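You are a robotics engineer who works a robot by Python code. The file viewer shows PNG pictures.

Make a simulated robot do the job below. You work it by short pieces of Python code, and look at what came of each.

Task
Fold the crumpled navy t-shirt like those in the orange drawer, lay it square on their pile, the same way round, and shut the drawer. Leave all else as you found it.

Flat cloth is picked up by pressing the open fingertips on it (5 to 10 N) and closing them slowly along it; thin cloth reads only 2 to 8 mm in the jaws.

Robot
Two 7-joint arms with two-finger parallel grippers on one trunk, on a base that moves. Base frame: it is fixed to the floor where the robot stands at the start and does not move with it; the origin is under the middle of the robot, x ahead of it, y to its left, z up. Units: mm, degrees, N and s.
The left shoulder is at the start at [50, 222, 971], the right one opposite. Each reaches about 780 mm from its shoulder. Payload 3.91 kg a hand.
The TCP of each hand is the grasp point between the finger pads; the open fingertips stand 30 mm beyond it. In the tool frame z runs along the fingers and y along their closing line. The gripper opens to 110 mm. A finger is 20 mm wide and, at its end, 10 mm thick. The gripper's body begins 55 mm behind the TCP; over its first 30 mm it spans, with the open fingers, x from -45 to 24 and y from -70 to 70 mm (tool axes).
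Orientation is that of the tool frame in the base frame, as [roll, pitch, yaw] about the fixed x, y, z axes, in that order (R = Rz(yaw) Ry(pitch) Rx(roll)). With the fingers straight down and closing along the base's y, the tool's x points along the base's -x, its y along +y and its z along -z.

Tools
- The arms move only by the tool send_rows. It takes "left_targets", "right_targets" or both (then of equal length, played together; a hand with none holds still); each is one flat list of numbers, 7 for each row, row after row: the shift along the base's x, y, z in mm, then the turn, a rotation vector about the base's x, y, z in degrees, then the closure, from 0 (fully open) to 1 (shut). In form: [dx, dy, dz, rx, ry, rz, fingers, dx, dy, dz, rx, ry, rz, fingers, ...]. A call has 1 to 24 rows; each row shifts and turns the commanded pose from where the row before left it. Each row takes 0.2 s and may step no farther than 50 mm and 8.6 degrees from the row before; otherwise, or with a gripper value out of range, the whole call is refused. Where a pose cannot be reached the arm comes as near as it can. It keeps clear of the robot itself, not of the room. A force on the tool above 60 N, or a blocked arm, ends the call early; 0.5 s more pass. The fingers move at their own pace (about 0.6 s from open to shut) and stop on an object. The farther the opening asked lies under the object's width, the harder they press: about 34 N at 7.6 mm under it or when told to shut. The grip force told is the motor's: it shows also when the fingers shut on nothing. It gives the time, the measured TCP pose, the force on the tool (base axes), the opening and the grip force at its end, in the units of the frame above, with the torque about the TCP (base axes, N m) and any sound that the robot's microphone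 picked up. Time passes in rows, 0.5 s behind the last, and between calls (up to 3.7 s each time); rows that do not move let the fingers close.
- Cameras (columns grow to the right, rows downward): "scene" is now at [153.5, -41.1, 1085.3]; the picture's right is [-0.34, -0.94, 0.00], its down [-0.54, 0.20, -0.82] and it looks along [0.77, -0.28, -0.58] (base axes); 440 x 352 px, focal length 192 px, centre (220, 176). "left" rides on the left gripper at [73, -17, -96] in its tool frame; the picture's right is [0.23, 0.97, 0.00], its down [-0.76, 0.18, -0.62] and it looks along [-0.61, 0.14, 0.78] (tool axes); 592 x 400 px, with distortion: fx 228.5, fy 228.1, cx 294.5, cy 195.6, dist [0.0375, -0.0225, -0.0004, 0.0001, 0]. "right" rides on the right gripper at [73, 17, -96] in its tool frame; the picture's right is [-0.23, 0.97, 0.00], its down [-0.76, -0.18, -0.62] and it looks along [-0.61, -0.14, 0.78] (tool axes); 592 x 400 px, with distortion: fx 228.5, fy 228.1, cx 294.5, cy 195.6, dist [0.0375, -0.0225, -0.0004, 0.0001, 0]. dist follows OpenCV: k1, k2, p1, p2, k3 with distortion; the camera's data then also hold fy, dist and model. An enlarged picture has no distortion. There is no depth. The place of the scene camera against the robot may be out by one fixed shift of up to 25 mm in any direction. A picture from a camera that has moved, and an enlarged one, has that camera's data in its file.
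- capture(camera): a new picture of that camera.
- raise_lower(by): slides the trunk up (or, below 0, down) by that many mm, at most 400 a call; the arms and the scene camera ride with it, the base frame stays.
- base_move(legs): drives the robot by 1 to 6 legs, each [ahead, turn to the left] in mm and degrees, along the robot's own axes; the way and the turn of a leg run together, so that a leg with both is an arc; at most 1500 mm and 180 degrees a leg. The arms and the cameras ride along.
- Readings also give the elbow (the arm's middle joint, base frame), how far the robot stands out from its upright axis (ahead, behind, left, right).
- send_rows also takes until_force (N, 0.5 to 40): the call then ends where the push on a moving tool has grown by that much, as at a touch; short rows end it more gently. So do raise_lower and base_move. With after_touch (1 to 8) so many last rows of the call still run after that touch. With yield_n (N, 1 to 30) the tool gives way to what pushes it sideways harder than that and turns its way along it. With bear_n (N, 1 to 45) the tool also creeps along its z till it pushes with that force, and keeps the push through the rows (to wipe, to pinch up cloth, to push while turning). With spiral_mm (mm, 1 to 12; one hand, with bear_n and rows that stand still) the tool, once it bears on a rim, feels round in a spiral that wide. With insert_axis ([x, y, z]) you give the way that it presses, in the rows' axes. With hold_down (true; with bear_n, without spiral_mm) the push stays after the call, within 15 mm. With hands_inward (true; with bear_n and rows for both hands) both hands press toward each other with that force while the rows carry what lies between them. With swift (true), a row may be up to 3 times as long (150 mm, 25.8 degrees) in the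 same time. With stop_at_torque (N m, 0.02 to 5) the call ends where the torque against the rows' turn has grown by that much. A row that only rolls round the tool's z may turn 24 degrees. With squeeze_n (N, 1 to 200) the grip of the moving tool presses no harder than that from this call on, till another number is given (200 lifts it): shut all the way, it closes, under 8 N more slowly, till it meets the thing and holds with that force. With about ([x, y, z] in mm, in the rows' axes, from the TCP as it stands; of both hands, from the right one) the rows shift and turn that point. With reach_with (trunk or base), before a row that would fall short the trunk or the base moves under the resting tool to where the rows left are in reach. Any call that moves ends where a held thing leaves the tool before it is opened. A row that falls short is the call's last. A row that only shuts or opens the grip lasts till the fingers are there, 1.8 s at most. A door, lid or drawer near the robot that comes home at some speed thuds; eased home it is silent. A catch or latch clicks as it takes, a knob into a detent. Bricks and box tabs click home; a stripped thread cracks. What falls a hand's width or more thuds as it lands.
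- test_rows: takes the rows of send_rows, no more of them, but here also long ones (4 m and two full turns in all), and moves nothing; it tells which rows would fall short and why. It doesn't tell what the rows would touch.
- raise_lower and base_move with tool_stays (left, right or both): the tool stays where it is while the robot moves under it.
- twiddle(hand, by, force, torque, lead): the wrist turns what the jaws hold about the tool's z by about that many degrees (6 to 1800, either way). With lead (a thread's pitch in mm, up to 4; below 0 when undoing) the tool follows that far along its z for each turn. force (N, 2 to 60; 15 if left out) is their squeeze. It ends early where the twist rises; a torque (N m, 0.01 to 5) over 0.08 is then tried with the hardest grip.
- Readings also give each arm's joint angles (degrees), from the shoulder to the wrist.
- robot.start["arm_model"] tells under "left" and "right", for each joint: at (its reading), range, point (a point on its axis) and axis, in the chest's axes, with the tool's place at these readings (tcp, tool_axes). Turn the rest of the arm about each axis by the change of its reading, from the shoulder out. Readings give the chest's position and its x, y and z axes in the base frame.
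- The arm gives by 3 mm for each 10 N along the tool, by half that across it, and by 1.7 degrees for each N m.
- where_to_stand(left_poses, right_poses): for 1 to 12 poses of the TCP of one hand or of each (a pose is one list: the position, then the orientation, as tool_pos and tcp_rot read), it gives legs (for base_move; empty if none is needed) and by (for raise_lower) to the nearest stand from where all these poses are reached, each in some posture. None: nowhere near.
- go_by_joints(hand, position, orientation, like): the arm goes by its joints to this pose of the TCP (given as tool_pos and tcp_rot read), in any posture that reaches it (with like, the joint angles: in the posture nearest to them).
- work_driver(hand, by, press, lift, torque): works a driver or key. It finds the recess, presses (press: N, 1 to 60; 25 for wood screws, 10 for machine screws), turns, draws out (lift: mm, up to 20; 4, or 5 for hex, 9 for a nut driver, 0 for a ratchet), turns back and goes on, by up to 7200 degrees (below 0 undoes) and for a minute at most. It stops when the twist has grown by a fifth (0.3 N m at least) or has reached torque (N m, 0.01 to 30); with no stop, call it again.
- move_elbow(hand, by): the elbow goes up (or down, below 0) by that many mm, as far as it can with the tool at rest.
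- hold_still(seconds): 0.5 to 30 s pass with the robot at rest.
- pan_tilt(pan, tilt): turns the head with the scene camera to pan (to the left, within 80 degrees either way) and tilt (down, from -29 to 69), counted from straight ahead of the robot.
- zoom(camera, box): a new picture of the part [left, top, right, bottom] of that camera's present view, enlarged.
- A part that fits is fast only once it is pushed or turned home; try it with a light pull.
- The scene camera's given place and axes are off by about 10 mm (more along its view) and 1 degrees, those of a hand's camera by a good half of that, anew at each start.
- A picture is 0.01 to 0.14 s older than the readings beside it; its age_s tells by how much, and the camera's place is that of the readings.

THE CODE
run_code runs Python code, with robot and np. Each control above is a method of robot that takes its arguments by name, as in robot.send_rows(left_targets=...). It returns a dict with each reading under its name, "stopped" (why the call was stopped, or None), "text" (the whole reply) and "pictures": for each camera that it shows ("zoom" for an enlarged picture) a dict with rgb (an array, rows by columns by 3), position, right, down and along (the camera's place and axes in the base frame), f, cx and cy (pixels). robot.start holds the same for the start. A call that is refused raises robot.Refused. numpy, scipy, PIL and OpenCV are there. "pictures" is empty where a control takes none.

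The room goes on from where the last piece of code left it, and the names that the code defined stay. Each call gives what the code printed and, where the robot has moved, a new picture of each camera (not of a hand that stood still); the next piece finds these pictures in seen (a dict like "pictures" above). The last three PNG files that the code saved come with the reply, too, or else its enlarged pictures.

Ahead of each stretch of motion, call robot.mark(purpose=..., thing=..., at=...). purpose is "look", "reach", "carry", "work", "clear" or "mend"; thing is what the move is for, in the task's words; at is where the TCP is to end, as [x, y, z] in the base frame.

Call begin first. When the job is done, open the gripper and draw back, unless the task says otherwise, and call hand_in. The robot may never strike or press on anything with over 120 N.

Request:
begin()

```text
The code runs in /workdir/runs/start0.
t: 0.0
left_tool_pos: [464.5, -33.6, 890.0]
left_tcp_rot: [180.0, 0.0, -180.0]
left_contact_force: [0.0, 0.0, 0.0]
left_wrist_torque: [0.0, 0.0, 0.0]
left_grip_width: 110.0
left_gripper_force: 0.1
left_joint angles: [102.9, 4.1, -87.3, 71.3, -78.9, 97.5, -111.7]
left_elbow: [341.0, 224.0, 1039.0]
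right_tool_pos: [322.2, -352.8, 867.1]
right_tcp_rot: [180.0, 0.1, -180.0]
right_contact_force: [0.0, 0.0, 0.0]
right_wrist_torque: [0.0, 0.0, 0.0]
right_grip_width: 110.0
right_gripper_force: 0.1
right_joint angles: [137.9, 83.8, -122.1, 123.3, -77.4, 100.4, -140.8]
right_elbow: [91.0, -516.0, 1001.0]
trunk travel left (down, up): [-213.0, 269.0]
robot x, y, heading: [-2.1, 0.7, -0.2]
stands out: [510.0, 290.0, 290.0, 580.0]
chest position: [0.0, -0.0, 971.3]
chest axes: [[1.0, 0.0, 0.0], [0.0, 1.0, 0.0], [0.0, 0.0, 1.0]]
head pan, tilt: [-19.9, 35.2]
at 0 s; pictures: scene, right, left
```

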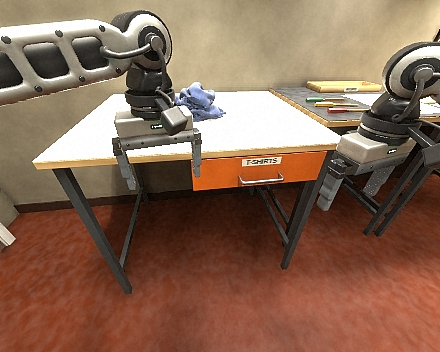

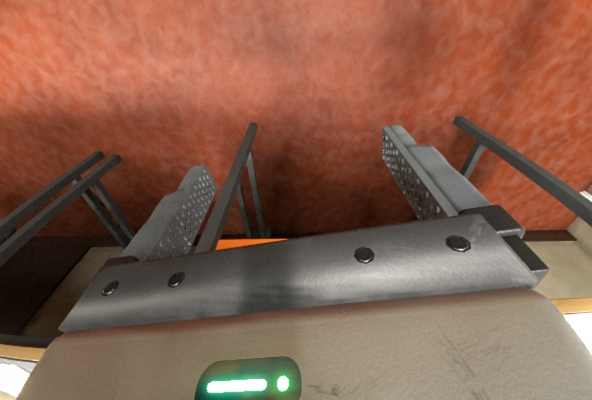

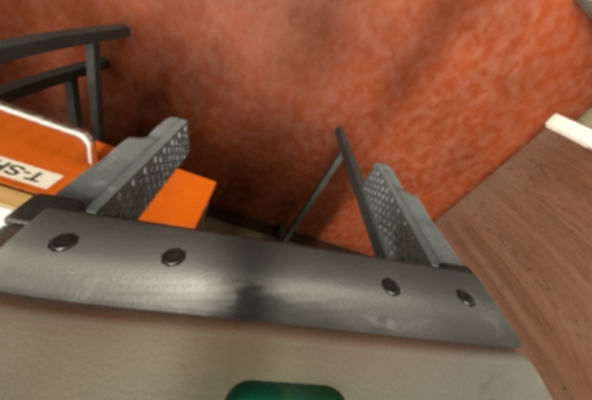

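```python
import pprint
print({k:v for k,v in robot.start.items() if k not in('pictures','text')})
p=robot.start['pictures']['scene']
print({k:v for k,v in p.items() if k!='rgb'})
z=robot.zoom(camera='scene',box=[150,60,260,148])
z2=robot.zoom(camera='scene',box=[180,130,350,210])
z3=robot.zoom(camera='scene',box=[10,60,370,320])
print(z['text'])
print({k:v for k,v in z['pictures']['zoom'].items() if k!='rgb'}, z['pictures']['zoom']['rgb'].shape)
```

```text
{'stopped': None, 't': 0.0, 'left_tool_pos': [464.5, -33.6, 890.0], 'left_tcp_rot': [180.0, 0.0, -180.0], 'left_contact_force': [0.0, 0.0, 0.0], 'left_wrist_torque': [0.0, 0.0, 0.0], 'left_grip_width': 110.0, 'left_gripper_force': 0.1, 'left_joint angles': [102.9, 4.1, -87.3, 71.3, -78.9, 97.5, -111.7], 'left_elbow': [341.0, 224.0, 1039.0], 'right_tool_pos': [322.2, -352.8, 867.1], 'right_tcp_rot': [180.0, 0.1, -180.0], 'right_contact_force': [0.0, 0.0, 0.0], 'right_wrist_torque': [0.0, 0.0, 0.0], 'right_grip_width': 110.0, 'right_gripper_force': 0.1, 'right_joint angles': [137.9, 83.8, -122.1, 123.3, -77.4, 100.4, -140.8], 'right_elbow': [91.0, -516.0, 1001.0], 'trunk travel left (down, up)': [-213.0, 269.0], 'robot x, y, heading': [-2.1, 0.7, -0.2], 'stands out': [510.0, 290.0, 290.0, 580.0], 'chest position': [0.0, -0.0, 971.3], 'chest axes': [[1.0, 0.0, 0.0], [0.0, 1.0, 0.0], [0.0, 0.0, 1.0]], 'head pan, tilt': [-19.9, 35.2], 'arm_model': {'left': {'at': [102.86, 4.15, -87.26, 71.35, -78.93, 97.49, -111.74], 'range': [[-66.0, 170.0], [-23.0, 147.0], [-147.0, 147.0], [2.0, 144.0], [-164.0, 164.0], [-115.0, 115.0], [-172.0, 172.0]], 'point': [[50.0, 157.8, 0.0], [50.0, 222.2, 0.0], [136.8, 228.7, 19.8], [340.6, 223.8, 67.3], [392.5, 146.7, 83.1], [464.5, -33.6, 108.7], [464.5, -33.6, 53.7]], 'axis': [[0.0, -1.0, 0.0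], [-0.2226, 0.0, 0.9749], [-0.9724, -0.0723, -0.222], [0.2257, -0.0476, -0.973], [-0.3676, 0.9208, -0.1303], [0.9287, 0.3708, -0.0001], [0.0001, 0.0, 1.0]], 'slides': [False, False, False, False, False, False, False], 'tcp': [464.5, -33.6, -81.3], 'tool_axes': [[-1.0, -0.0004, 0.0001], [-0.0004, 1.0, 0.0], [-0.0001, 0.0, -1.0]]}, 'right': {'at': [137.9, 83.76, -122.06, 123.26, -77.43, 100.39, -140.8], 'range': [[-66.0, 170.0], [-23.0, 147.0], [-147.0, 147.0], [2.0, 144.0], [-164.0, 164.0], [-115.0, 115.0], [-172.0, 172.0]], 'point': [[50.0, -157.8, 0.0], [50.0, -222.2, 0.0], [56.5, -311.0, 7.2], [90.9, -516.2, 29.4], [172.8, -474.5, 50.4], [321.9, -352.6, 85.8], [322.0, -352.7, 30.8]], 'axis': [[0.0, -1.0, 0.0], [0.742, 0.0, -0.6704], [0.0729, -0.9941, 0.0806], [-0.2751, 0.0577, 0.9597], [0.7616, 0.6222, 0.1809], [-0.6325, 0.7745, -0.0011], [0.0011, -0.0005, -1.0]], 'slides': [False, False, False, False, False, False, False], 'tcp': [322.2, -352.7, -104.2], 'tool_axes': [[-1.0, -0.0006, -0.0011], [-0.0006, 1.0, -0.0005], [0.0011, -0.0005, -1.0]]}}}
{'position': array([ 153.5,  -41.1, 1085.3]), 'right': array([-0.3407, -0.9402,  0.    ]), 'down': array([-0.5415,  0.1963, -0.8174]), 'along': array([ 0.7685, -0.2785, -0.576 ]), 'f': 192.5, 'cx': 220.0, 'cy': 176.0, 'age_s': 0.025}
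4.00 times; it has an f, cx and cy of its own
{'position': array([ 153.5,  -41.1, 1085.3]), 'right': array([-0.3407, -0.9402,  0.    ]), 'down': array([-0.5415,  0.1963, -0.8174]), 'along': array([ 0.7685, -0.2785, -0.576 ]), 'f': 770.1, 'cx': 280.0, 'cy': 464.0, 'age_s': 0.025} (352, 440, 3)
at 0 s; pictures: 002_zoom.png, 003_zoom.png, 004_zoom.png
```

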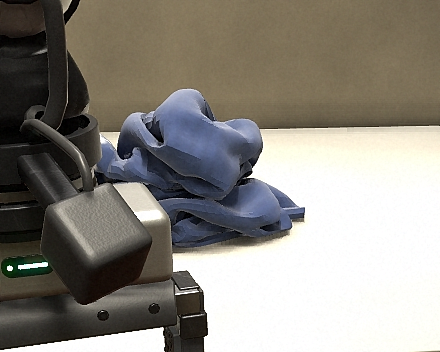

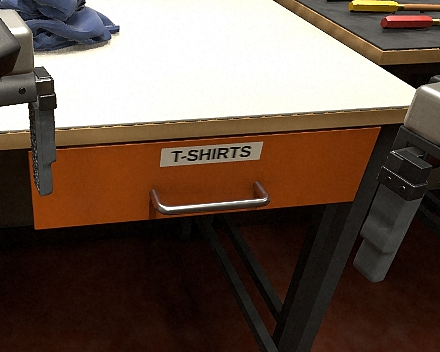

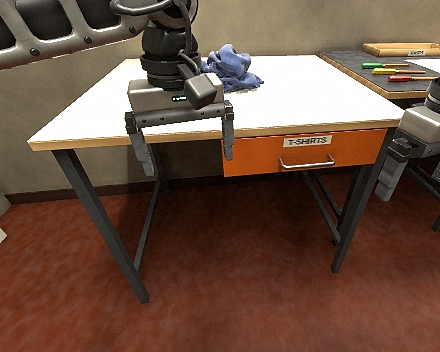

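```python
import numpy as np, cv2
from PIL import Image
from scipy.spatial.transform import Rotation as Rot
np.set_printoptions(precision=1,suppress=True)
def ray(p,u,v):
    if p.get('dist') is not None:
        K=np.array([[p['f'],0,p['cx']],[0,p.get('fy',p['f']),p['cy']],[0,0,1.]])
        x,y=cv2.undistortPoints(np.array([[[u,v]]],float),K,np.array(p['dist'],float))[0,0]
    else:
        x=(u-p['cx'])/p['f'];y=(v-p['cy'])/p['f']
    d=np.array(p['along'])+x*np.array(p['right'])+y*np.array(p['down'])
    return np.array(p['position'],float),d/np.linalg.norm(d)
def onz(p,u,v,z):
    o,d=ray(p,u,v); return o+d*(z-o[2])/d[2]
def proj(p,P):
    P=np.atleast_2d(np.array(P,float))-np.array(p['position'])
    c=np.stack([P@p['right'],P@p['down'],P@p['along']],1)
    x=c[:,0]/c[:,2];y=c[:,1]/c[:,2]
    if p.get('dist') is not None:
        k1,k2,p1,p2,k3=p['dist'];r2=x*x+y*y
        s=1+k1*r2+k2*r2*r2+k3*r2**3
        x,y=x*s+2*p1*x*y+p2*(r2+2*x*x),y*s+p1*(r2+2*y*y)+2*p2*x*y
    return np.stack([p['cx']+p['f']*x,p['cy']+p.get('fy',p['f'])*y],1)
def tri(*obs):
    A=np.zeros((3,3));b=np.zeros(3);R=[]
    for p,u,v in obs:
        o,d=ray(p,u,v);M=np.eye(3)-np.outer(d,d);A+=M;b+=M@o;R.append((o,M))
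    X=np.linalg.solve(A,b)
    return X,[round(float(np.linalg.norm(M@(X-o))),1) for o,M in R]
S0=robot.start['pictures']['scene'];L0=robot.start['pictures']['left'];R0=robot.start['pictures']['right']
print({k:v for k,v in L0.items() if k!='rgb'})
print(onz(S0,128,293,0),onz(S0,284,269,0),onz(S0,146,203,0))
for zt in (700,720,750,780,800):
    print(zt,[onz(S0,*q,zt) for q in [(33,162),(341,138),(270,91),(112,94)]])
Image.fromarray(L0['rgb']).resize((1184,800),Image.LANCZOS).save('a.png')
Image.fromarray(S0['rgb']).resize((1320,1056),Image.LANCZOS).save('b.png')
```

```text
{'position': array([391.8, -50.4, 985.5]), 'right': array([-0.2,  1. ,  0. ]), 'down': array([0.8, 0.2, 0.6]), 'along': array([ 0.6,  0.1, -0.8]), 'f': 228.5, 'cx': 294.5, 'cy': 195.6, 'fy': 228.1, 'dist': array([ 0., -0., -0.,  0.,  0.]), 'model': 'radial', 'age_s': 0.046}
[762.7 252.4   0. ] [ 593.5 -595.8    0. ] [1447.6  132.5    0. ]
700 [array([1003. ,  421.8,  700. ]), array([ 767.9, -885.1,  700. ]), array([ 1800.1, -1132.8,   700. ]), array([2166.7,  238.6,  700. ])]
720 [array([958.9, 397.8, 720. ]), array([ 736.1, -841.3,  720. ]), array([ 1714.6, -1076.2,   720. ]), array([2062.2,  224.1,  720. ])]
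750 [array([892.7, 361.7, 750. ]), array([ 688.2, -775.5,  750. ]), array([1586.4, -991.1,  750. ]), array([1905.5,  202.3,  750. ])]
780 [array([826.6, 325.7, 780. ]), array([ 640.4, -709.8,  780. ]), array([1458.2, -906.1,  780. ]), array([1748.7,  180.5,  780. ])]
800 [array([782.5, 301.6, 800. ]), array([ 608.5, -666. ,  800. ]), array([1372.7, -849.5,  800. ]), array([1644.2,  166. ,  800. ])]
at 0 s; pictures: a.png, b.png
```

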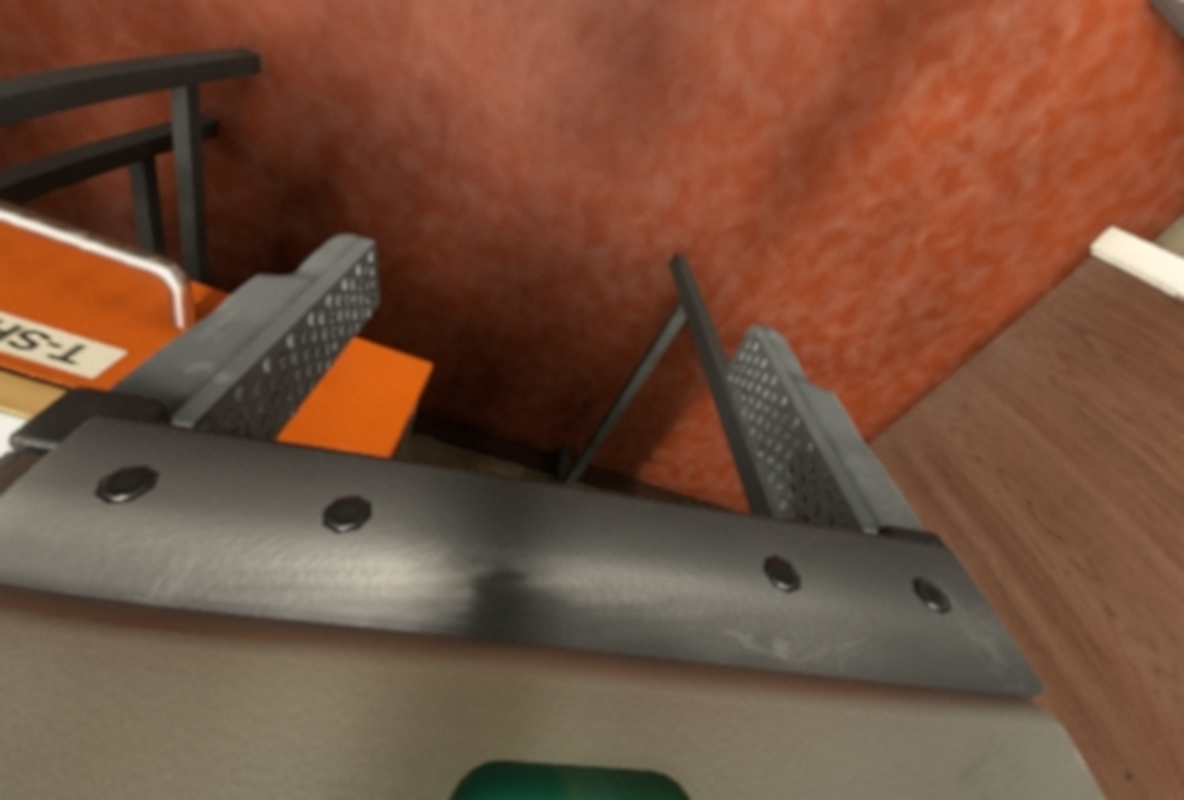

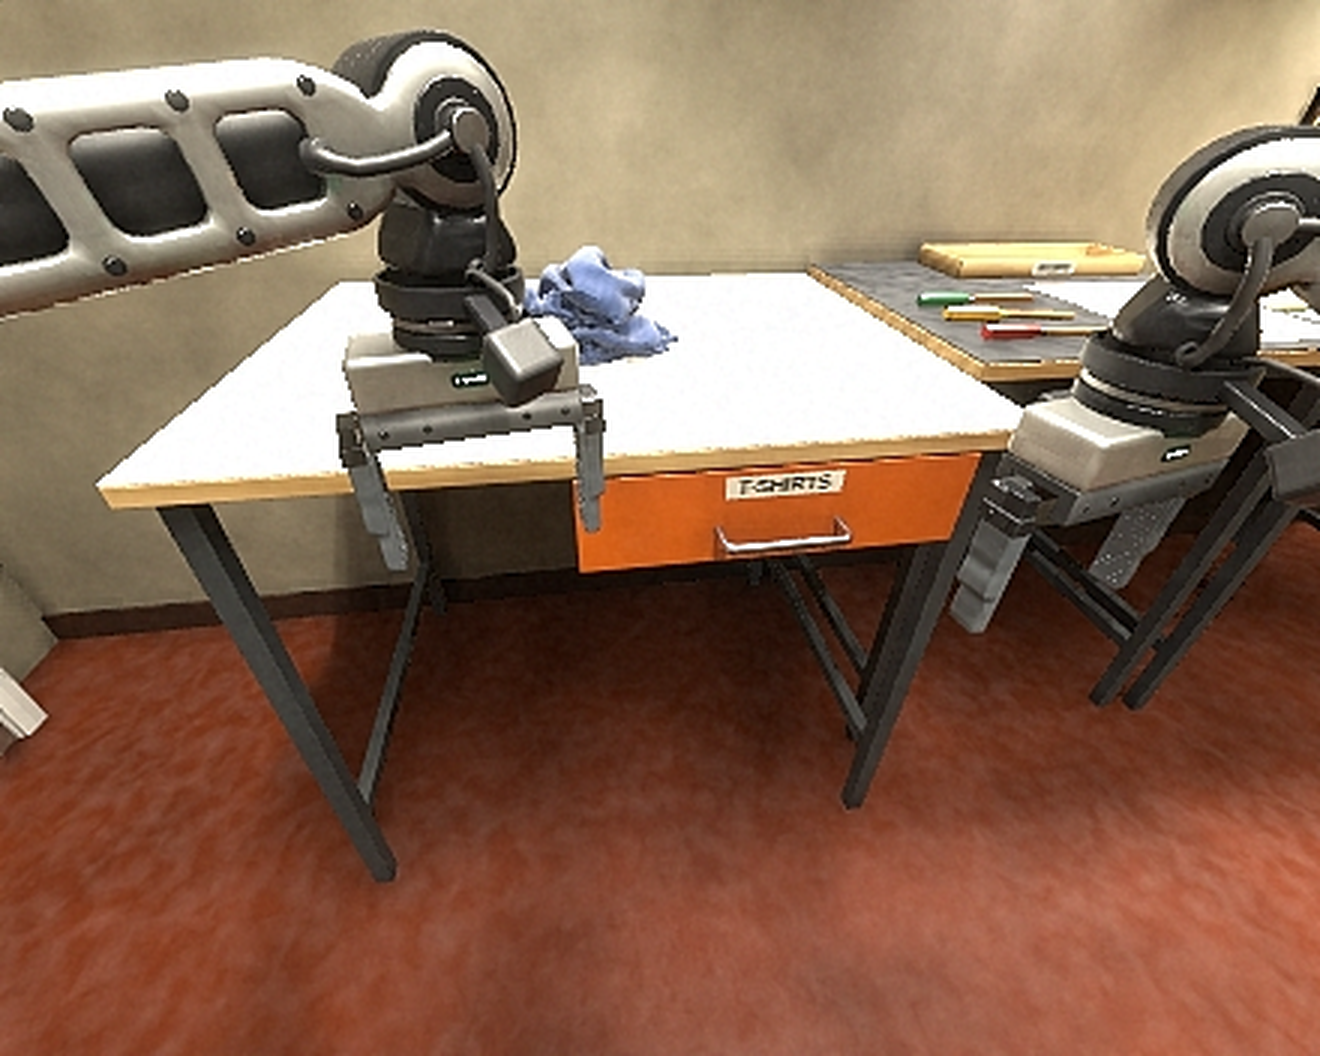

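```python
Z2=z2['pictures']['zoom']
print('corner',tri((Z2,35,229),(L0,216.5,181.5)))
print('label',tri((Z2,160.5,167),(L0,63.5,176)))
print('labeltop',tri((Z2,160.5,149),(L0,46,189)))
print('hbase',tri((Z2,153,193),(L0,91,163)))
print('bend',tri((Z2,161,209),(L0,87,137)))
print('foot',tri((S0,128.5,293.5),(L0,339,128)),tri((S0,284,269),(L0,129,31)),tri((S0,284,269),(R0,253,123)))
for zt in (820,830,840,850):
    print(zt,[onz(S0,*q,zt) for q in [(32.3,161.7),(341,138),(269,91),(112,94),(205,115)]])
print(onz(S0,20,212,0),onz(S0,130,205,0),onz(S0,250,192,0))
```

```text
corner (array([ 600.6, -117.2,  716.8]), [1.6, 1.6])
label (array([ 590.6, -268.7,  772.6]), [3.0, 3.0])
labeltop (array([ 588.9, -266.4,  798.2]), [2.8, 2.8])
hbase (array([ 593. , -262.8,  736.7]), [1.8, 1.8])
bend (array([ 553.5, -253.7,  742.2]), [2.8, 2.8])
foot (array([704.6, 216.1,  93.8]), [8.4, 8.4]) (array([ 560. , -552.5,   81.1]), [1.7, 1.7]) (array([ 570.7, -582.8,   28.8]), [10.8, 10.8])
820 [array([740.9, 280. , 820. ]), array([ 576.6, -622.2,  820. ]), array([1289.5, -786.8,  820. ]), array([1539.7,  151.5,  820. ]), array([ 962.5, -264.9,  820. ])]
830 [array([718.8, 267.9, 830. ]), array([ 560.6, -600.3,  830. ]), array([1246.6, -758.7,  830. ]), array([1487.5,  144.2,  830. ]), array([ 932. , -256.5,  830. ])]
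840 [array([696.6, 255.8, 840. ]), array([ 544.7, -578.4,  840. ]), array([1203.8, -730.6,  840. ]), array([1435.2,  137. ,  840. ]), array([ 901.6, -248.1,  840. ])]
850 [array([674.5, 243.7, 850. ]), array([ 528.7, -556.5,  850. ]), array([1161. , -702.5,  850. ]), array([1383. ,  129.7,  850. ]), array([ 871.1, -239.6,  850. ])]
[1674.1 1053.4    0. ] [1467.1  254.8    0. ] [1283.4 -729.9    0. ]
at 0 s; pictures: none, as the robot has not moved
```

```python
print([m for m in dir(robot) if not m.startswith('_')])
AM=robot.start['arm_model']
for h in('left','right'):
    P=np.array(AM[h]['point']);print(h,np.linalg.norm(P[3]-P[1]),np.linalg.norm(P[5]-P[3]),np.linalg.norm(np.array(AM[h]['tcp'])-P[5]))
za=robot.zoom(camera='scene',box=[105,120,215,208])['pictures']['zoom']
zb=robot.zoom(camera='scene',box=[305,140,415,228])['pictures']['zoom']
def overlay(p,pts,name,sc=2,lines=None):
    im=cv2.resize(np.ascontiguousarray(p['rgb']),None,fx=sc,fy=sc,interpolation=cv2.INTER_CUBIC)
    if pts is not None and len(pts):
        for q in proj(p,pts): cv2.circle(im,(int(q[0]*sc),int(q[1]*sc)),3,(255,0,0),-1)
    for L in (lines or []):
        L=np.array(L,float)
        pp=np.concatenate([np.linspace(L[i],L[i+1],12) for i in range(len(L)-1)])
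        cv2.polylines(im,[(proj(p,pp)*sc).astype(np.int32)],False,(0,255,0),1)
    Image.fromarray(im).save(name)
def tips(pos,rpy,w=110):
    R=Rot.from_euler('xyz',rpy,degrees=True).as_matrix()
    return [np.array(pos)+R@np.array([x,s*(w/2+y),30]) for s in(1,-1) for x in(-10,10) for y in(0,10)]
overlay(za,tips([464.5,-33.6,890],[180,0,180]),'a.png')
overlay(zb,tips([322.2,-352.8,867.1],[180,0.1,180]),'b.png')
overlay(R0,tips([322.2,-352.8,867.1],[180,0.1,180]),'c.png')
```

```text
['Refused', 'start']
left 298.2955078441511 288.65191840692836 190.0
right 298.2837072318903 288.6293817337382 190.00026315771248
at 0 s; pictures: a.png, b.png, c.png
```

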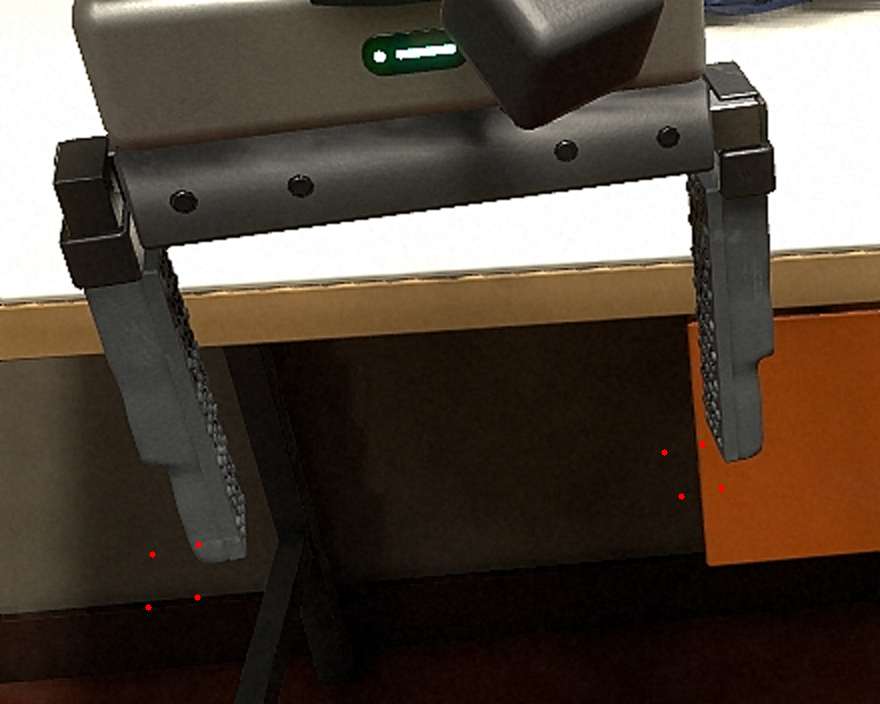

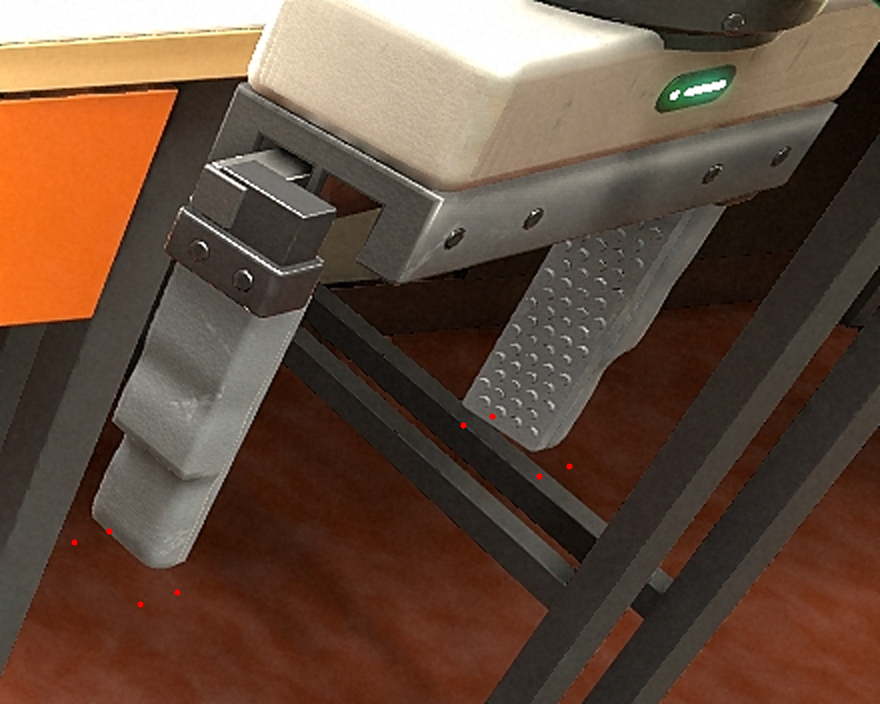

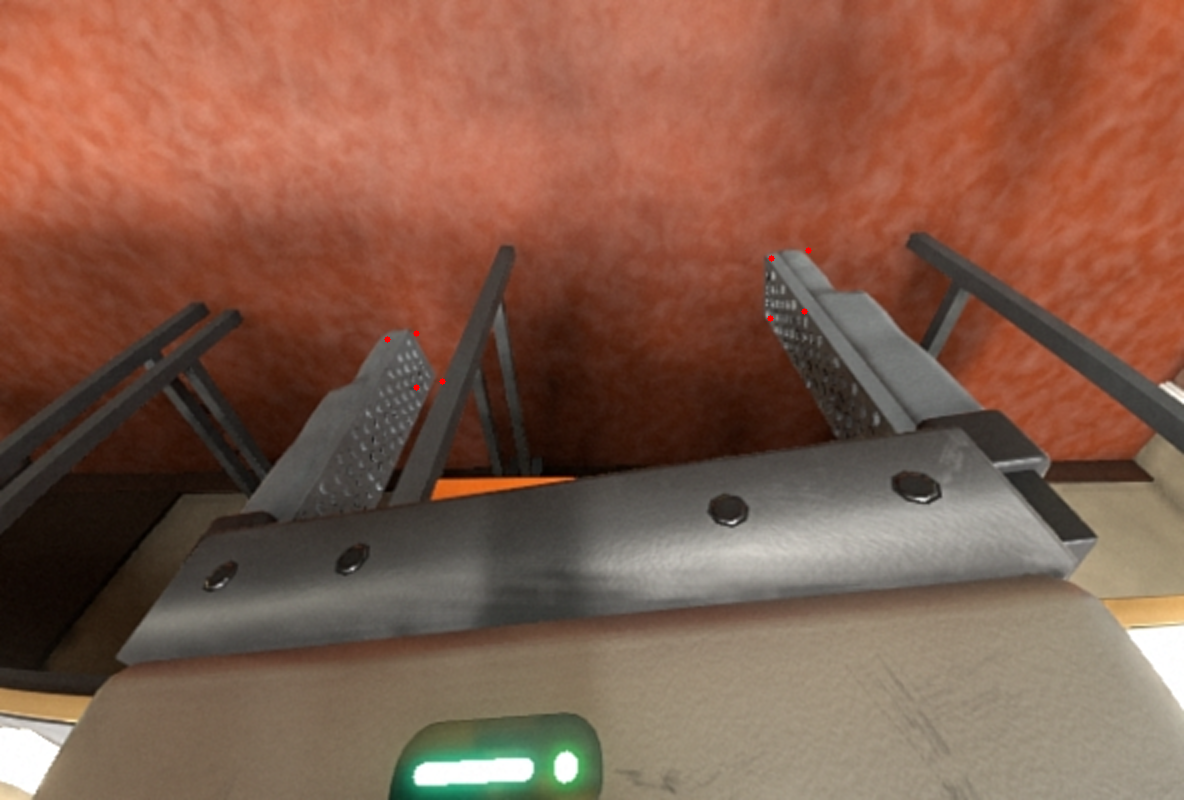

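```python
from scipy.optimize import least_squares
CAL={c:np.zeros(6) for c in('scene','left','right')}
def corr(p,c,e=None):
    e=CAL[c] if e is None else e
    q=dict(p);A=np.stack([p['right'],p['down'],p['along']],1)
    U,_,Vt=np.linalg.svd(A);A=U@Vt
    q['position']=np.array(p['position'])+A@e[:3]
    B=A@Rot.from_rotvec(np.radians(e[3:6])).as_matrix()
    q['right'],q['down'],q['along']=B.T
    return q
def toolpt(pos,rpy,q): return np.array(pos)+Rot.from_euler('xyz',rpy,degrees=True).as_matrix()@np.array(q,float)
LP=([464.5,-33.6,890],[180,0,180]);RP=([322.2,-352.8,867.1],[180,0.1,180])
KN=[('scene',za,246/2,557/2,toolpt(*LP,[9.5,55,29.5])),('scene',za,201/2,562/2,toolpt(*LP,[9.5,64.5,29.5])),
('scene',za,726/2,462/2,toolpt(*LP,[9.5,-55,29.5])),('scene',za,762/2,457/2,toolpt(*LP,[9.5,-64.5,29.5])),
('scene',zb,156/2,571/2,toolpt(*RP,[9.5,64.5,29.5])),('scene',zb,187/2,563/2,toolpt(*RP,[9.5,55,29.5])),('scene',zb,91/2,517/2,toolpt(*RP,[-9.5,64.5,29.5])),
('scene',zb,536/2,453/2,toolpt(*RP,[9.5,-55,29.5])),('scene',zb,462/2,406/2,toolpt(*RP,[-9.5,-55,29.5])),
('right',R0,765/2,254/2,toolpt(*RP,[9.5,55,29.5])),('right',R0,803/2,248/2,toolpt(*RP,[9.5,64.5,29.5])),('right',R0,764/2,315/2,toolpt(*RP,[-9.5,55,29.5])),
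('right',R0,411/2,328/2,toolpt(*RP,[9.5,-55,29.5])),('right',R0,384/2,333/2,toolpt(*RP,[9.5,-64.5,29.5])),('right',R0,436/2,377/2,toolpt(*RP,[-9.5,-55,29.5])),
('left',L0,375/2,238/2,toolpt(*LP,[9.5,-55,29.5])),('left',L0,336/2,232/2,toolpt(*LP,[9.5,-64.5,29.5])),('left',L0,380/2,301/2,toolpt(*LP,[-9.5,-55,29.5])),
('left',L0,750/2,325/2,toolpt(*LP,[9.5,55,29.5])),('left',L0,777/2,329/2,toolpt(*LP,[9.5,64.5,29.5])),('left',L0,727/2,376/2,toolpt(*LP,[-9.5,55,29.5]))]
FR={'dcorner':([('scene',Z2,35,229),('left',L0,216.5,181.5)],None),
'label':([('scene',Z2,160.5,167),('left',L0,63.5,176)],None),
'labeltop':([('scene',Z2,160.5,149),('left',L0,46,189)],None),
'hbase':([('scene',Z2,153,193),('left',L0,91,163)],None),
'bend':([('scene',Z2,161,209),('left',L0,87,137)],None),
'footL':([('scene',S0,128.5,293.5),('left',L0,339,128),('right',R0,457,118)],0),
'footR':([('scene',S0,284,269),('left',L0,129,31),('right',R0,253.5,123.5)],0),
'foot3':([('scene',S0,366,234),('right',R0,118,157)],0),
}
def BA():
    names=list(FR);X0=[tri(*[(corr(p,c),u,v) for c,p,u,v in FR[n][0]])[0] for n in names]
    cams=['scene','left','right']
    def f(x):
        E={c:x[6*i:6*i+6] for i,c in enumerate(cams)};r=[]
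        r+=list(E['scene']/[14,14,16,1,1,1]);r+=list(E['left']/[5,5,6,.6,.6,.6]);r+=list(E['right']/[5,5,6,.6,.6,.6])
        for c,p,u,v,P in KN:
            r+=list((proj(corr(p,c,E[c]),P)[0]-[u,v])/(2.5 if p['f']>400 else 1.2))
        for i,n in enumerate(names):
            P=x[18+3*i:21+3*i]
            for c,p,u,v in FR[n][0]: r+=list((proj(corr(p,c,E[c]),P)[0]-[u,v])/(1.5 if p['f']>400 else 1.2))
            if FR[n][1] is not None:r.append((P[2]-FR[n][1])/2)
        return np.array(r)
    s=least_squares(f,np.concatenate([CAL[c] for c in cams]+X0),loss='soft_l1')
    for i,c in enumerate(cams):CAL[c]=s.x[6*i:6*i+6]
    print(CAL,'rms',np.sqrt(np.mean(s.fun**2)),np.abs(s.fun).max())
    return {n:s.x[18+3*i:21+3*i] for i,n in enumerate(names)}
PT=BA();print(PT)
Sc=corr(S0,'scene')
for zt in (820,830,840,850):
    print(zt,[onz(Sc,*q,zt) for q in [(32.3,161.7),(341,138),(269,91),(112,94),(205,115)]])
```

```text
{'scene': array([-12.9,   4.6,  -7.8,  -0.3,   0.6,  -0.6]), 'left': array([ 6.5,  4.6,  6.2,  0.2, -0.1, -0.3]), 'right': array([ 2.4,  1.6,  0. , -0.1, -0.1, -0.6])} rms 0.4971036620038104 1.4006705372814803
{'dcorner': array([ 630.5, -116.4,  682.2]), 'label': array([ 608.6, -273.6,  755.4]), 'labeltop': array([ 605.3, -269.6,  783.9]), 'hbase': array([ 612.3, -269.1,  716.1]), 'bend': array([ 570.1, -258.9,  721.9]), 'footL': array([738.7, 242.5,   0. ]), 'footR': array([ 578.7, -594. ,   -0.2]), 'foot3': array([  595.2, -1276.9,     0. ])}
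820 [array([714.6, 279.3, 820. ]), array([ 573.8, -619.5,  820. ]), array([1272.7, -772.8,  820. ]), array([1453.2,  148.8,  820. ]), array([ 940.2, -251.1,  820. ])]
830 [array([693.3, 267.8, 830. ]), array([ 557.9, -597.2,  830. ]), array([1230.5, -744.7,  830. ]), array([1404.2,  142.2,  830. ]), array([ 910.4, -242.6,  830. ])]
840 [array([672.1, 256.3, 840. ]), array([ 541.9, -574.8,  840. ]), array([1188.2, -716.6,  840. ]), array([1355.2,  135.6,  840. ]), array([ 880.7, -234.1,  840. ])]
850 [array([650.8, 244.9, 850. ]), array([ 526. , -552.5,  850. ]), array([1146. , -688.5,  850. ]), array([1306.2,  129.1,  850. ]), array([ 851. , -225.7,  850. ])]
at 0 s; pictures: none, as the robot has not moved
```

```python
ST={}
def upd(r,show=True):
    ST.update({k:v for k,v in r.items() if k not in('pictures','text')})
    if show:
        s=f"t={r.get('t')} stop={r.get('stopped')}"
        for h in('left','right'):
            if h+'_tool_pos' in r: s+=f"\n {h}: T{toT(r[h+'_tool_pos'])} rot{r[h+'_tcp_rot']} F{r[h+'_contact_force']} w{r[h+'_grip_width']} g{r[h+'_gripper_force']} q{r[h+'_joint angles']}"
        s+=f"\n chest {r.get('chest position')} xyh {r.get('robot x, y, heading')}"
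        print(s)
        ex=[l for l in r['text'].split('\n') if not any(l.startswith(k) for k in('t:','left_','right_','trunk tr','robot x','stands','chest','head pan'))]
        if ex: print(' ',ex)
    return r
TH=-10.0
def RT(): return Rot.from_euler('z',TH,degrees=True)
def toT(p): return RT().inv().apply(np.array(p,float))
def toB(p): return RT().apply(np.array(p,float))
upd(robot.start,False)
robot.mark(purpose='reach',thing='orange drawer handle',at=[555,-335,722])
r=upd(robot.raise_lower(by=200))
r=upd(robot.base_move(legs=[[0,-10]]))
print(r['text'])
```

```text
t=3.0 stop=None
 left: T[ 463.2   47.8 1089.4] rot[180.0, 0.0, -180.0] F[0.3, -0.8, -0.3] w110.0 g0.0 q[102.8, 4.2, -87.3, 71.4, -79.0, 97.5, -111.7]
 right: T[ 378.7 -291.4 1066.4] rot[180.0, 0.1, -180.0] F[0.9, -0.3, -1.7] w110.0 g0.0 q[138.8, 83.7, -123.1, 123.3, -77.4, 100.2, -140.8]
 chest [0.1, -0.0, 1171.1] xyh [-2.1, 0.7, -0.2]
t=4.4 stop=None
 left: T[ 464.3  -33.6 1089.6] rot[180.0, 0.0, 170.1] F[0.7, -1.2, -0.1] w110.0 g0.0 q[102.8, 4.1, -87.3, 71.3, -79.0, 97.5, -111.7]
 right: T[ 322.6 -352.4 1066.6] rot[-180.0, 0.0, 170.1] F[0.5, 0.0, -0.3] w110.0 g0.0 q[138.7, 83.7, -123.0, 123.3, -77.4, 100.3, -140.8]
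 chest [-0.1, -0.2, 1171.1] xyh [1.7, 1.3, -9.7]
t: 4.4
left_tool_pos: [451.4, -113.7, 1089.6]
left_tcp_rot: [180.0, 0.0, 170.1]
left_contact_force: [0.7, -1.2, -0.1]
left_wrist_torque: [-0.06, -0.08, 0.02]
left_grip_width: 110.0
left_gripper_force: 0.0
left_joint angles: [102.8, 4.1, -87.3, 71.3, -79.0, 97.5, -111.7]
left_elbow: [374.0, 161.0, 1238.0]
right_tool_pos: [256.5, -403.1, 1066.6]
right_tcp_rot: [-180.0, 0.0, 170.1]
right_contact_force: [0.5, 0.0, -0.3]
right_wrist_torque: [0.09, 0.09, -0.14]
right_grip_width: 110.0
right_gripper_force: 0.0
right_joint angles: [138.7, 83.7, -123.0, 123.3, -77.4, 100.3, -140.8]
right_elbow: [1.0, -524.0, 1201.0]
trunk travel left (down, up): [-413.0, 69.0]
robot x, y, heading: [1.7, 1.3, -9.7]
stands out: [510.0, 290.0, 290.0, 580.0]
chest position: [-0.1, -0.2, 1171.1]
chest axes: [[0.9851, -0.1721, 0.0001], [0.1721, 0.9851, 0.0002], [-0.0001, -0.0002, 1.0]]
head pan, tilt: [-19.9, 35.2]
at 4 s; pictures: scene, right, left
```

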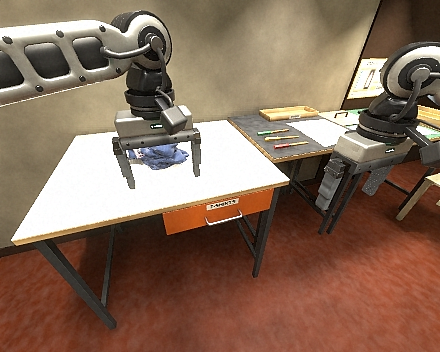

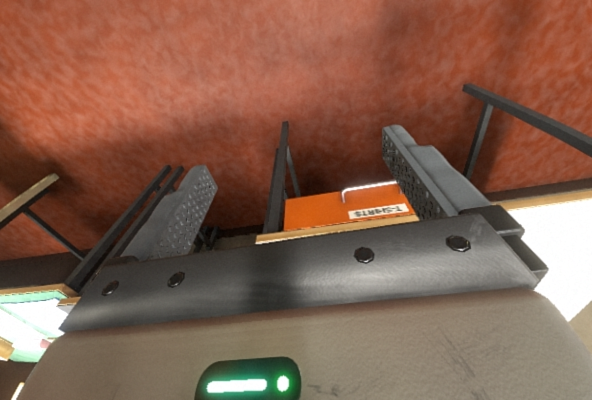

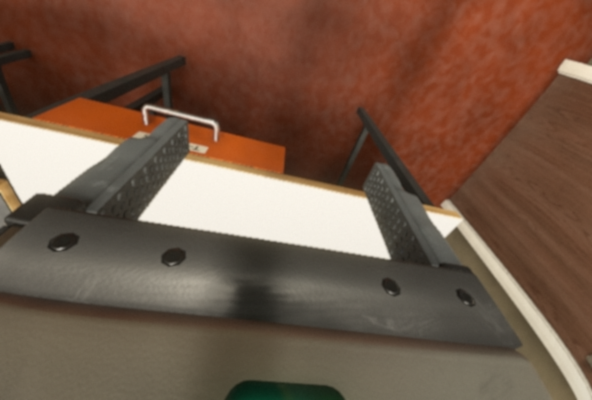

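```python
S1,L1,R1=seen['scene'],seen['left'],seen['right']
def Z(cam,box): return robot.zoom(camera=cam,box=box)['pictures']['zoom']
zs=Z('scene',[155,165,295,277]);zl=Z('left',[40,50,300,226]);zr=Z('right',[240,150,430,278])
print([q['rgb'].shape for q in(zs,zl,zr)], zl.keys())
Image.fromarray(cv2.resize(zs['rgb'],None,fx=2,fy=2,interpolation=cv2.INTER_CUBIC)).save('a.png')
Image.fromarray(cv2.resize(zl['rgb'],None,fx=2,fy=2,interpolation=cv2.INTER_CUBIC)).save('b.png')
Image.fromarray(cv2.resize(zr['rgb'],None,fx=2,fy=2,interpolation=cv2.INTER_CUBIC)).save('c.png')
```

```text
[(352, 440, 3), (399, 592, 3), (399, 592, 3)] dict_keys(['position', 'right', 'down', 'along', 'f', 'cx', 'cy', 'age_s', 'rgb'])
at 4 s; pictures: a.png, b.png, c.png
```

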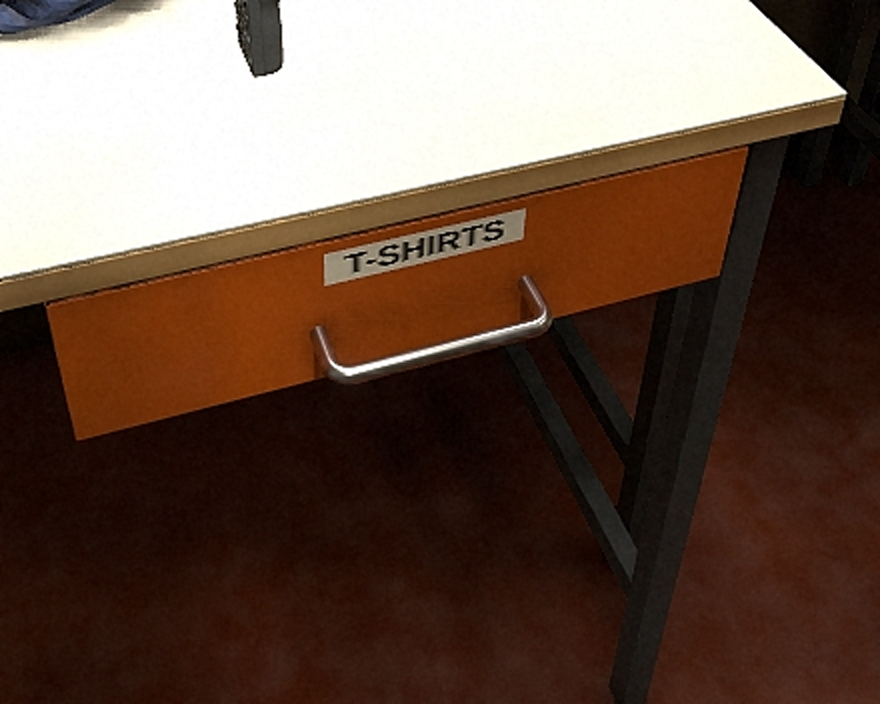

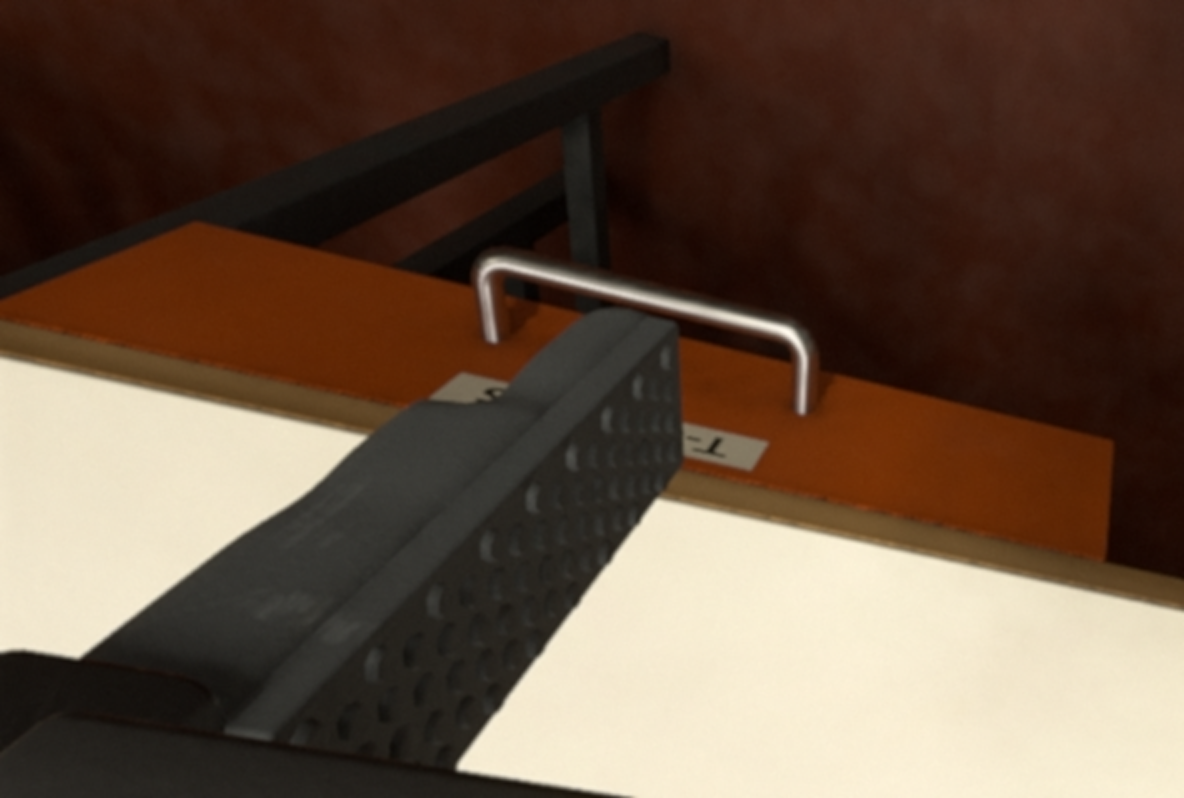

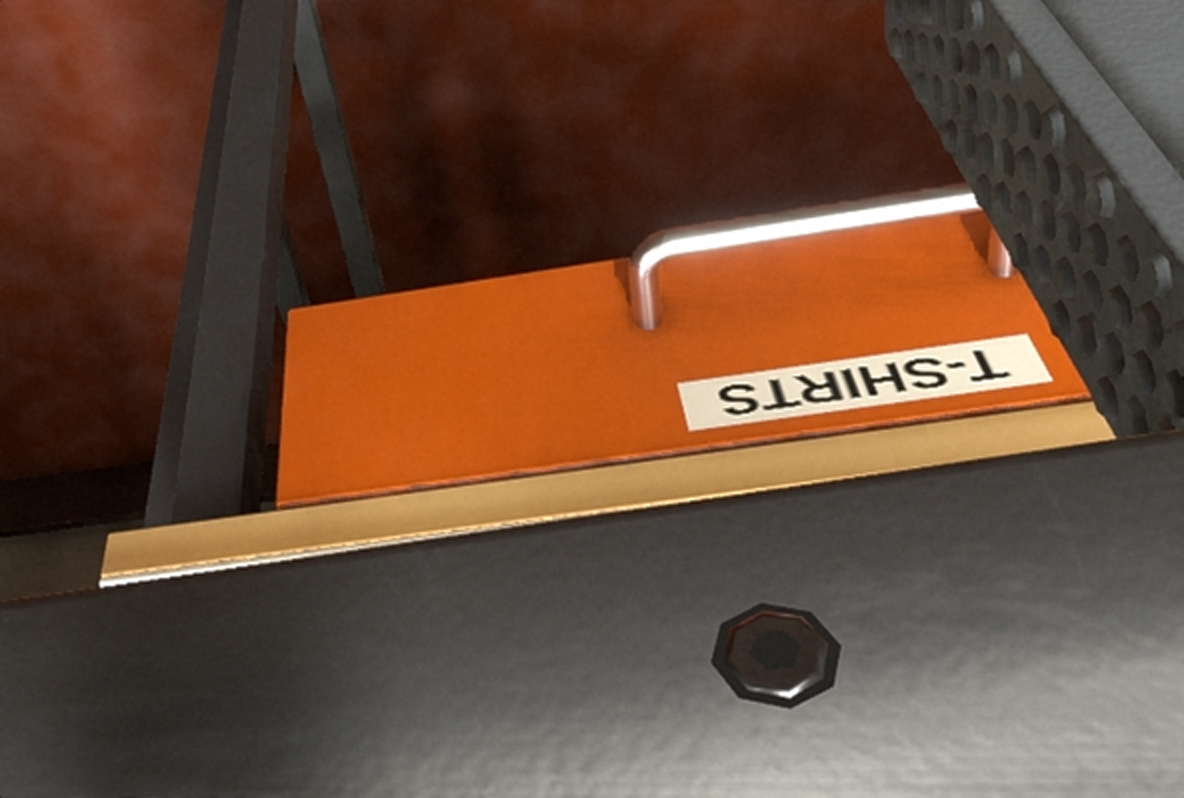

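```python
def add(n,z,*obs):
    if n not in FR: FR[n]=([],z)
    FR[n][0].extend(obs)
h=lambda c,p,u,v:(c,p,u/2,v/2)
add('dcorner',None,h('scene',zs,77,440),h('left',zl,1113,441))
add('dcornerR',None,h('scene',zs,720,275),h('left',zl,197,221),h('right',zr,288,309),('scene',Z2,353,201.5))
add('label',None,h('scene',zs,325,286),h('left',zl,769,441),h('right',zr,1028,334))
add('labeltop',None,h('scene',zs,324,254),h('left',zl,753,471),h('right',zr,1053,381))
add('labelR',None,h('scene',zs,524,240),h('left',zl,461,373),h('right',zr,677,384),('scene',Z2,260,159.5))
add('labelRt',None,h('scene',zs,526,208),h('right',zr,689,431),('scene',Z2,263,141.5))
add('hbase',None,h('scene',zs,318,332),h('left',zl,805,408),h('right',zr,1003,268))
add('hbaseR',None,h('scene',zs,526,282),h('left',zl,495,335),h('right',zr,648,320),('scene',Z2,257.5,185))
add('bend',None,h('scene',zs,338,372),h('left',zl,798,333))
add('bendR',None,h('scene',zs,543,321),h('left',zl,489,264),h('right',zr,651,249),('scene',Z2,265,202))
add('tFR',None,h('scene',zs,846,94),h('right',zr,101,582),('scene',S0,341,138))
add('tFL',None,('scene',S1,11,239),('scene',S0,32.3,161.7),('left',L1,461,216))
add('tBR',None,('scene',S1,226,120),('scene',S0,269,91))
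add('tBL',None,('scene',S1,77.5,135.5),('scene',S0,112,94))
add('footL',0,('scene',S1,113,329),('left',L1,361,107),('right',R1,465,85))
add('footR',0,('scene',S1,255,278),('left',L1,184,60),('right',R1,285,122))
PT=BA()
for k,v in PT.items():print(k,v,toT(v))
```

```text
{'scene': array([-14.2,   2. ,  -7.1,  -0.8,   0.8,  -0.7]), 'left': array([ 5.9,  4.4,  5.8,  0.1,  0.1, -0.2]), 'right': array([ 2.1,  2.2,  0.1,  0.1, -0. , -0.6])} rms 0.7712545807105107 6.303100339106322
dcorner [ 640.1 -118.5  670.9] [651.   -5.5 670.9]
label [ 607.3 -272.2  755.5] [ 645.4 -162.6  755.5]
labeltop [ 608.7 -272.4  780.4] [ 646.7 -162.6  780.4]
hbase [ 609.7 -267.5  715.6] [ 646.9 -157.6  715.6]
bend [ 573.5 -263.1  716.1] [ 610.4 -159.5  716.1]
footL [735.  246.   -0.2] [681.1 369.9  -0.2]
footR [ 575.8 -590.    -0.6] [ 669.5 -481.1   -0.6]
foot3 [  590.2 -1272.6     0. ] [  802.2 -1150.8     0. ]
dcornerR [ 552.7 -553.7  672.3] [ 640.5 -449.3  672.3]
labelR [ 582.6 -399.7  755.4] [ 643.2 -292.5  755.4]
labelRt [ 584.2 -400.   780.2] [ 644.8 -292.5  780.2]
hbaseR [ 581.5 -404.3  715.9] [ 642.9 -297.2  715.9]
bendR [ 548.  -394.4  715.7] [ 608.1 -293.2  715.7]
tFR [ 542.3 -620.   815.9] [ 641.8 -516.4  815.9]
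tFL [719.3 280.6 814.1] [659.6 401.3 814.1]
tBR [1248.6 -753.9  819.2] [1360.6 -525.6  819.2]
tBL [1434.5  137.3  815.3] [1388.8  384.3  815.3]
at 4 s; pictures: none, as the robot has not moved
```

```python
TH=-11.2
for k in('dcorner','dcornerR','bend','bendR','hbase','hbaseR','tFL','tFR','tBL','tBR'):print(k,toT(PT[k]))
from scipy.interpolate import PchipInterpolator
from scipy.spatial.transform import Slerp
D=Rot.from_matrix(np.diag([-1.,1,-1]))
def ori(yaw=0,tilt=0,tdir=0):
    # table frame; yaw 0: closing along v, camera toward the robot; tilt: fingers lean toward azimuth tdir
    ax=np.array([np.sin(np.radians(tdir)),-np.cos(np.radians(tdir)),0])
    return Rot.from_rotvec(ax*np.radians(tilt))*Rot.from_euler('z',yaw,degrees=True)*D
GR={'left':0.,'right':0.}
def cur(hn): return toT(ST[hn+'_tool_pos']), RT().inv()*Rot.from_euler('xyz',ST[hn+'_tcp_rot'],degrees=True)
def _curve(hn,keys):
    p,R=cur(hn);P=[p];Rs=[R];G=[GR[hn]]
    for k in keys:
        P.append(P[-1] if k[0] is None else np.array(k[0],float));Rs.append(Rs[-1] if len(k)<2 or k[1] is None else k[1]);G.append(G[-1] if len(k)<3 or k[2] is None else k[2])
    return np.array(P),Rs,np.array(G)
def plan(left=None,right=None,step=40,rstep=7.5,n=None,ease=True,linear=False):
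    C={hn:_curve(hn,k) for hn,k in(('left',left),('right',right)) if k}
    def seg(c):
        P,Rs,G=c
        return np.array([max(np.linalg.norm(P[i+1]-P[i])/step,np.degrees((Rs[i+1]*Rs[i].inv()).magnitude())/rstep,1e-3) for i in range(len(P)-1)])
    sg={hn:seg(c) for hn,c in C.items()}
    if len(C)==2 and len(sg['left'])==len(sg['right']):
        m=np.maximum(sg['left'],sg['right']);sg={hn:m for hn in sg}
    N=n or max(1,int(np.ceil(max(s.sum() for s in sg.values())*(1.12 if ease else 1))))
    while True:
        s=np.arange(N+1)/N
        if ease and N>=4:
            w=np.ones(N);w[0]=w[-1]=.5;s=np.concatenate([[0],np.cumsum(w)])/w.sum()
        out={};ok=True
        for hn,(P,Rs,G) in C.items():
            t=np.concatenate([[0],np.cumsum(sg[hn])]);t/=t[-1];s=np.clip(s,0,1)
            pp=np.stack([np.interp(s,t,P[:,i]) for i in range(3)],1) if linear else PchipInterpolator(t,P)(s)
            rr=Slerp(t,Rot.concatenate(Rs))(s);gg=np.interp(s,t,G)
            dp=RT().apply(np.diff(pp,axis=0));dr=RT().apply(np.degrees((rr[1:]*rr[:-1].inv()).as_rotvec()))
            if np.linalg.norm(dp,axis=1).max()>49.5 or np.linalg.norm(dr,axis=1).max()>8.5: ok=False
            out[hn]=np.column_stack([dp,dr,gg[1:]])
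        if ok:return out
        N+=1
def flat(a): return [round(float(x),3) for x in np.ravel(a)]
def play(rows,show=True,**kw):
    N=len(next(iter(rows.values())));k=int(np.ceil(N/24));b=np.linspace(0,N,k+1).round().astype(int)
    for i in range(k):
        r=robot.send_rows(**{hn+'_targets':flat(a[b[i]:b[i+1]]) for hn,a in rows.items()},**kw)
        for hn,a in rows.items():GR[hn]=float(a[b[i+1]-1,6])
        upd(r,show and (i==k-1 or bool(r['stopped'])))
        if r['stopped']:break
    return r
def test(rows):
    N=len(next(iter(rows.values())))
    if N>24:
        b=np.linspace(0,N,25).round().astype(int);o={}
        for hn,a in rows.items():
            L=[]
            for i in range(24):
                s=a[b[i]:b[i+1]];R=Rot.identity()
                for x in s:R=Rot.from_rotvec(np.radians(x[3:6]))*R
                L.append(np.concatenate([s[:,:3].sum(0),np.degrees(R.as_rotvec()),[s[-1,6]]]))
            o[hn]=np.array(L)
        rows=o
    r=robot.test_rows(**{hn+'_targets':flat(a) for hn,a in rows.items()});print(N,'rows:',r['text']);return r
def mark(p,thing,at): robot.mark(purpose=p,thing=thing,at=[round(float(x)) for x in toB(at)])
for yaw in(90,-90):
    Rh=ori(yaw,55,0)
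    rows=plan(right=[([530,-215,770],Rh,.6),([610,-215,716],Rh),([310,-215,716],Rh)])
    r=test(rows)
print(r.keys())
```

```text
dcorner [650.9   8.1 670.9]
dcornerR [ 649.7 -435.8  672.3]
bend [ 613.6 -146.7  716.1]
bendR [ 614.1 -280.4  715.7]
hbase [ 650.  -144.   715.6]
hbaseR [ 648.9 -283.7  715.9]
tFL [651.1 415.  814.1]
tFR [ 652.4 -502.8  815.9]
tBL [1380.5  413.3  815.3]
tBR [1371.3 -497.   819.2]
42 rows: right hand would fall short: row 12, 13, 14, 15, 16, 17, 18, 19, 20, 21, 22, 23, 24 (row 12: joint 3, 5 at its end (1 is at the shoulder); short by 27.0 mm and 7.0 degrees; another posture of the arm reaches the last pose; with reach_with the robot looks for a place from which the rows are in reach)
42 rows: right hand would fall short: row 12, 13, 14, 15, 16, 17, 18, 19, 20, 21, 22, 23, 24 (row 12: joint 5 at its end (1 is at the shoulder); short by 18.0 mm and 5.0 degrees; another posture of the arm reaches the last pose; with reach_with the robot looks for a place from which the rows are in reach)
dict_keys(['stopped', 'text', 'right hand would fall short', 'pictures'])
at 4 s; pictures: scene
```

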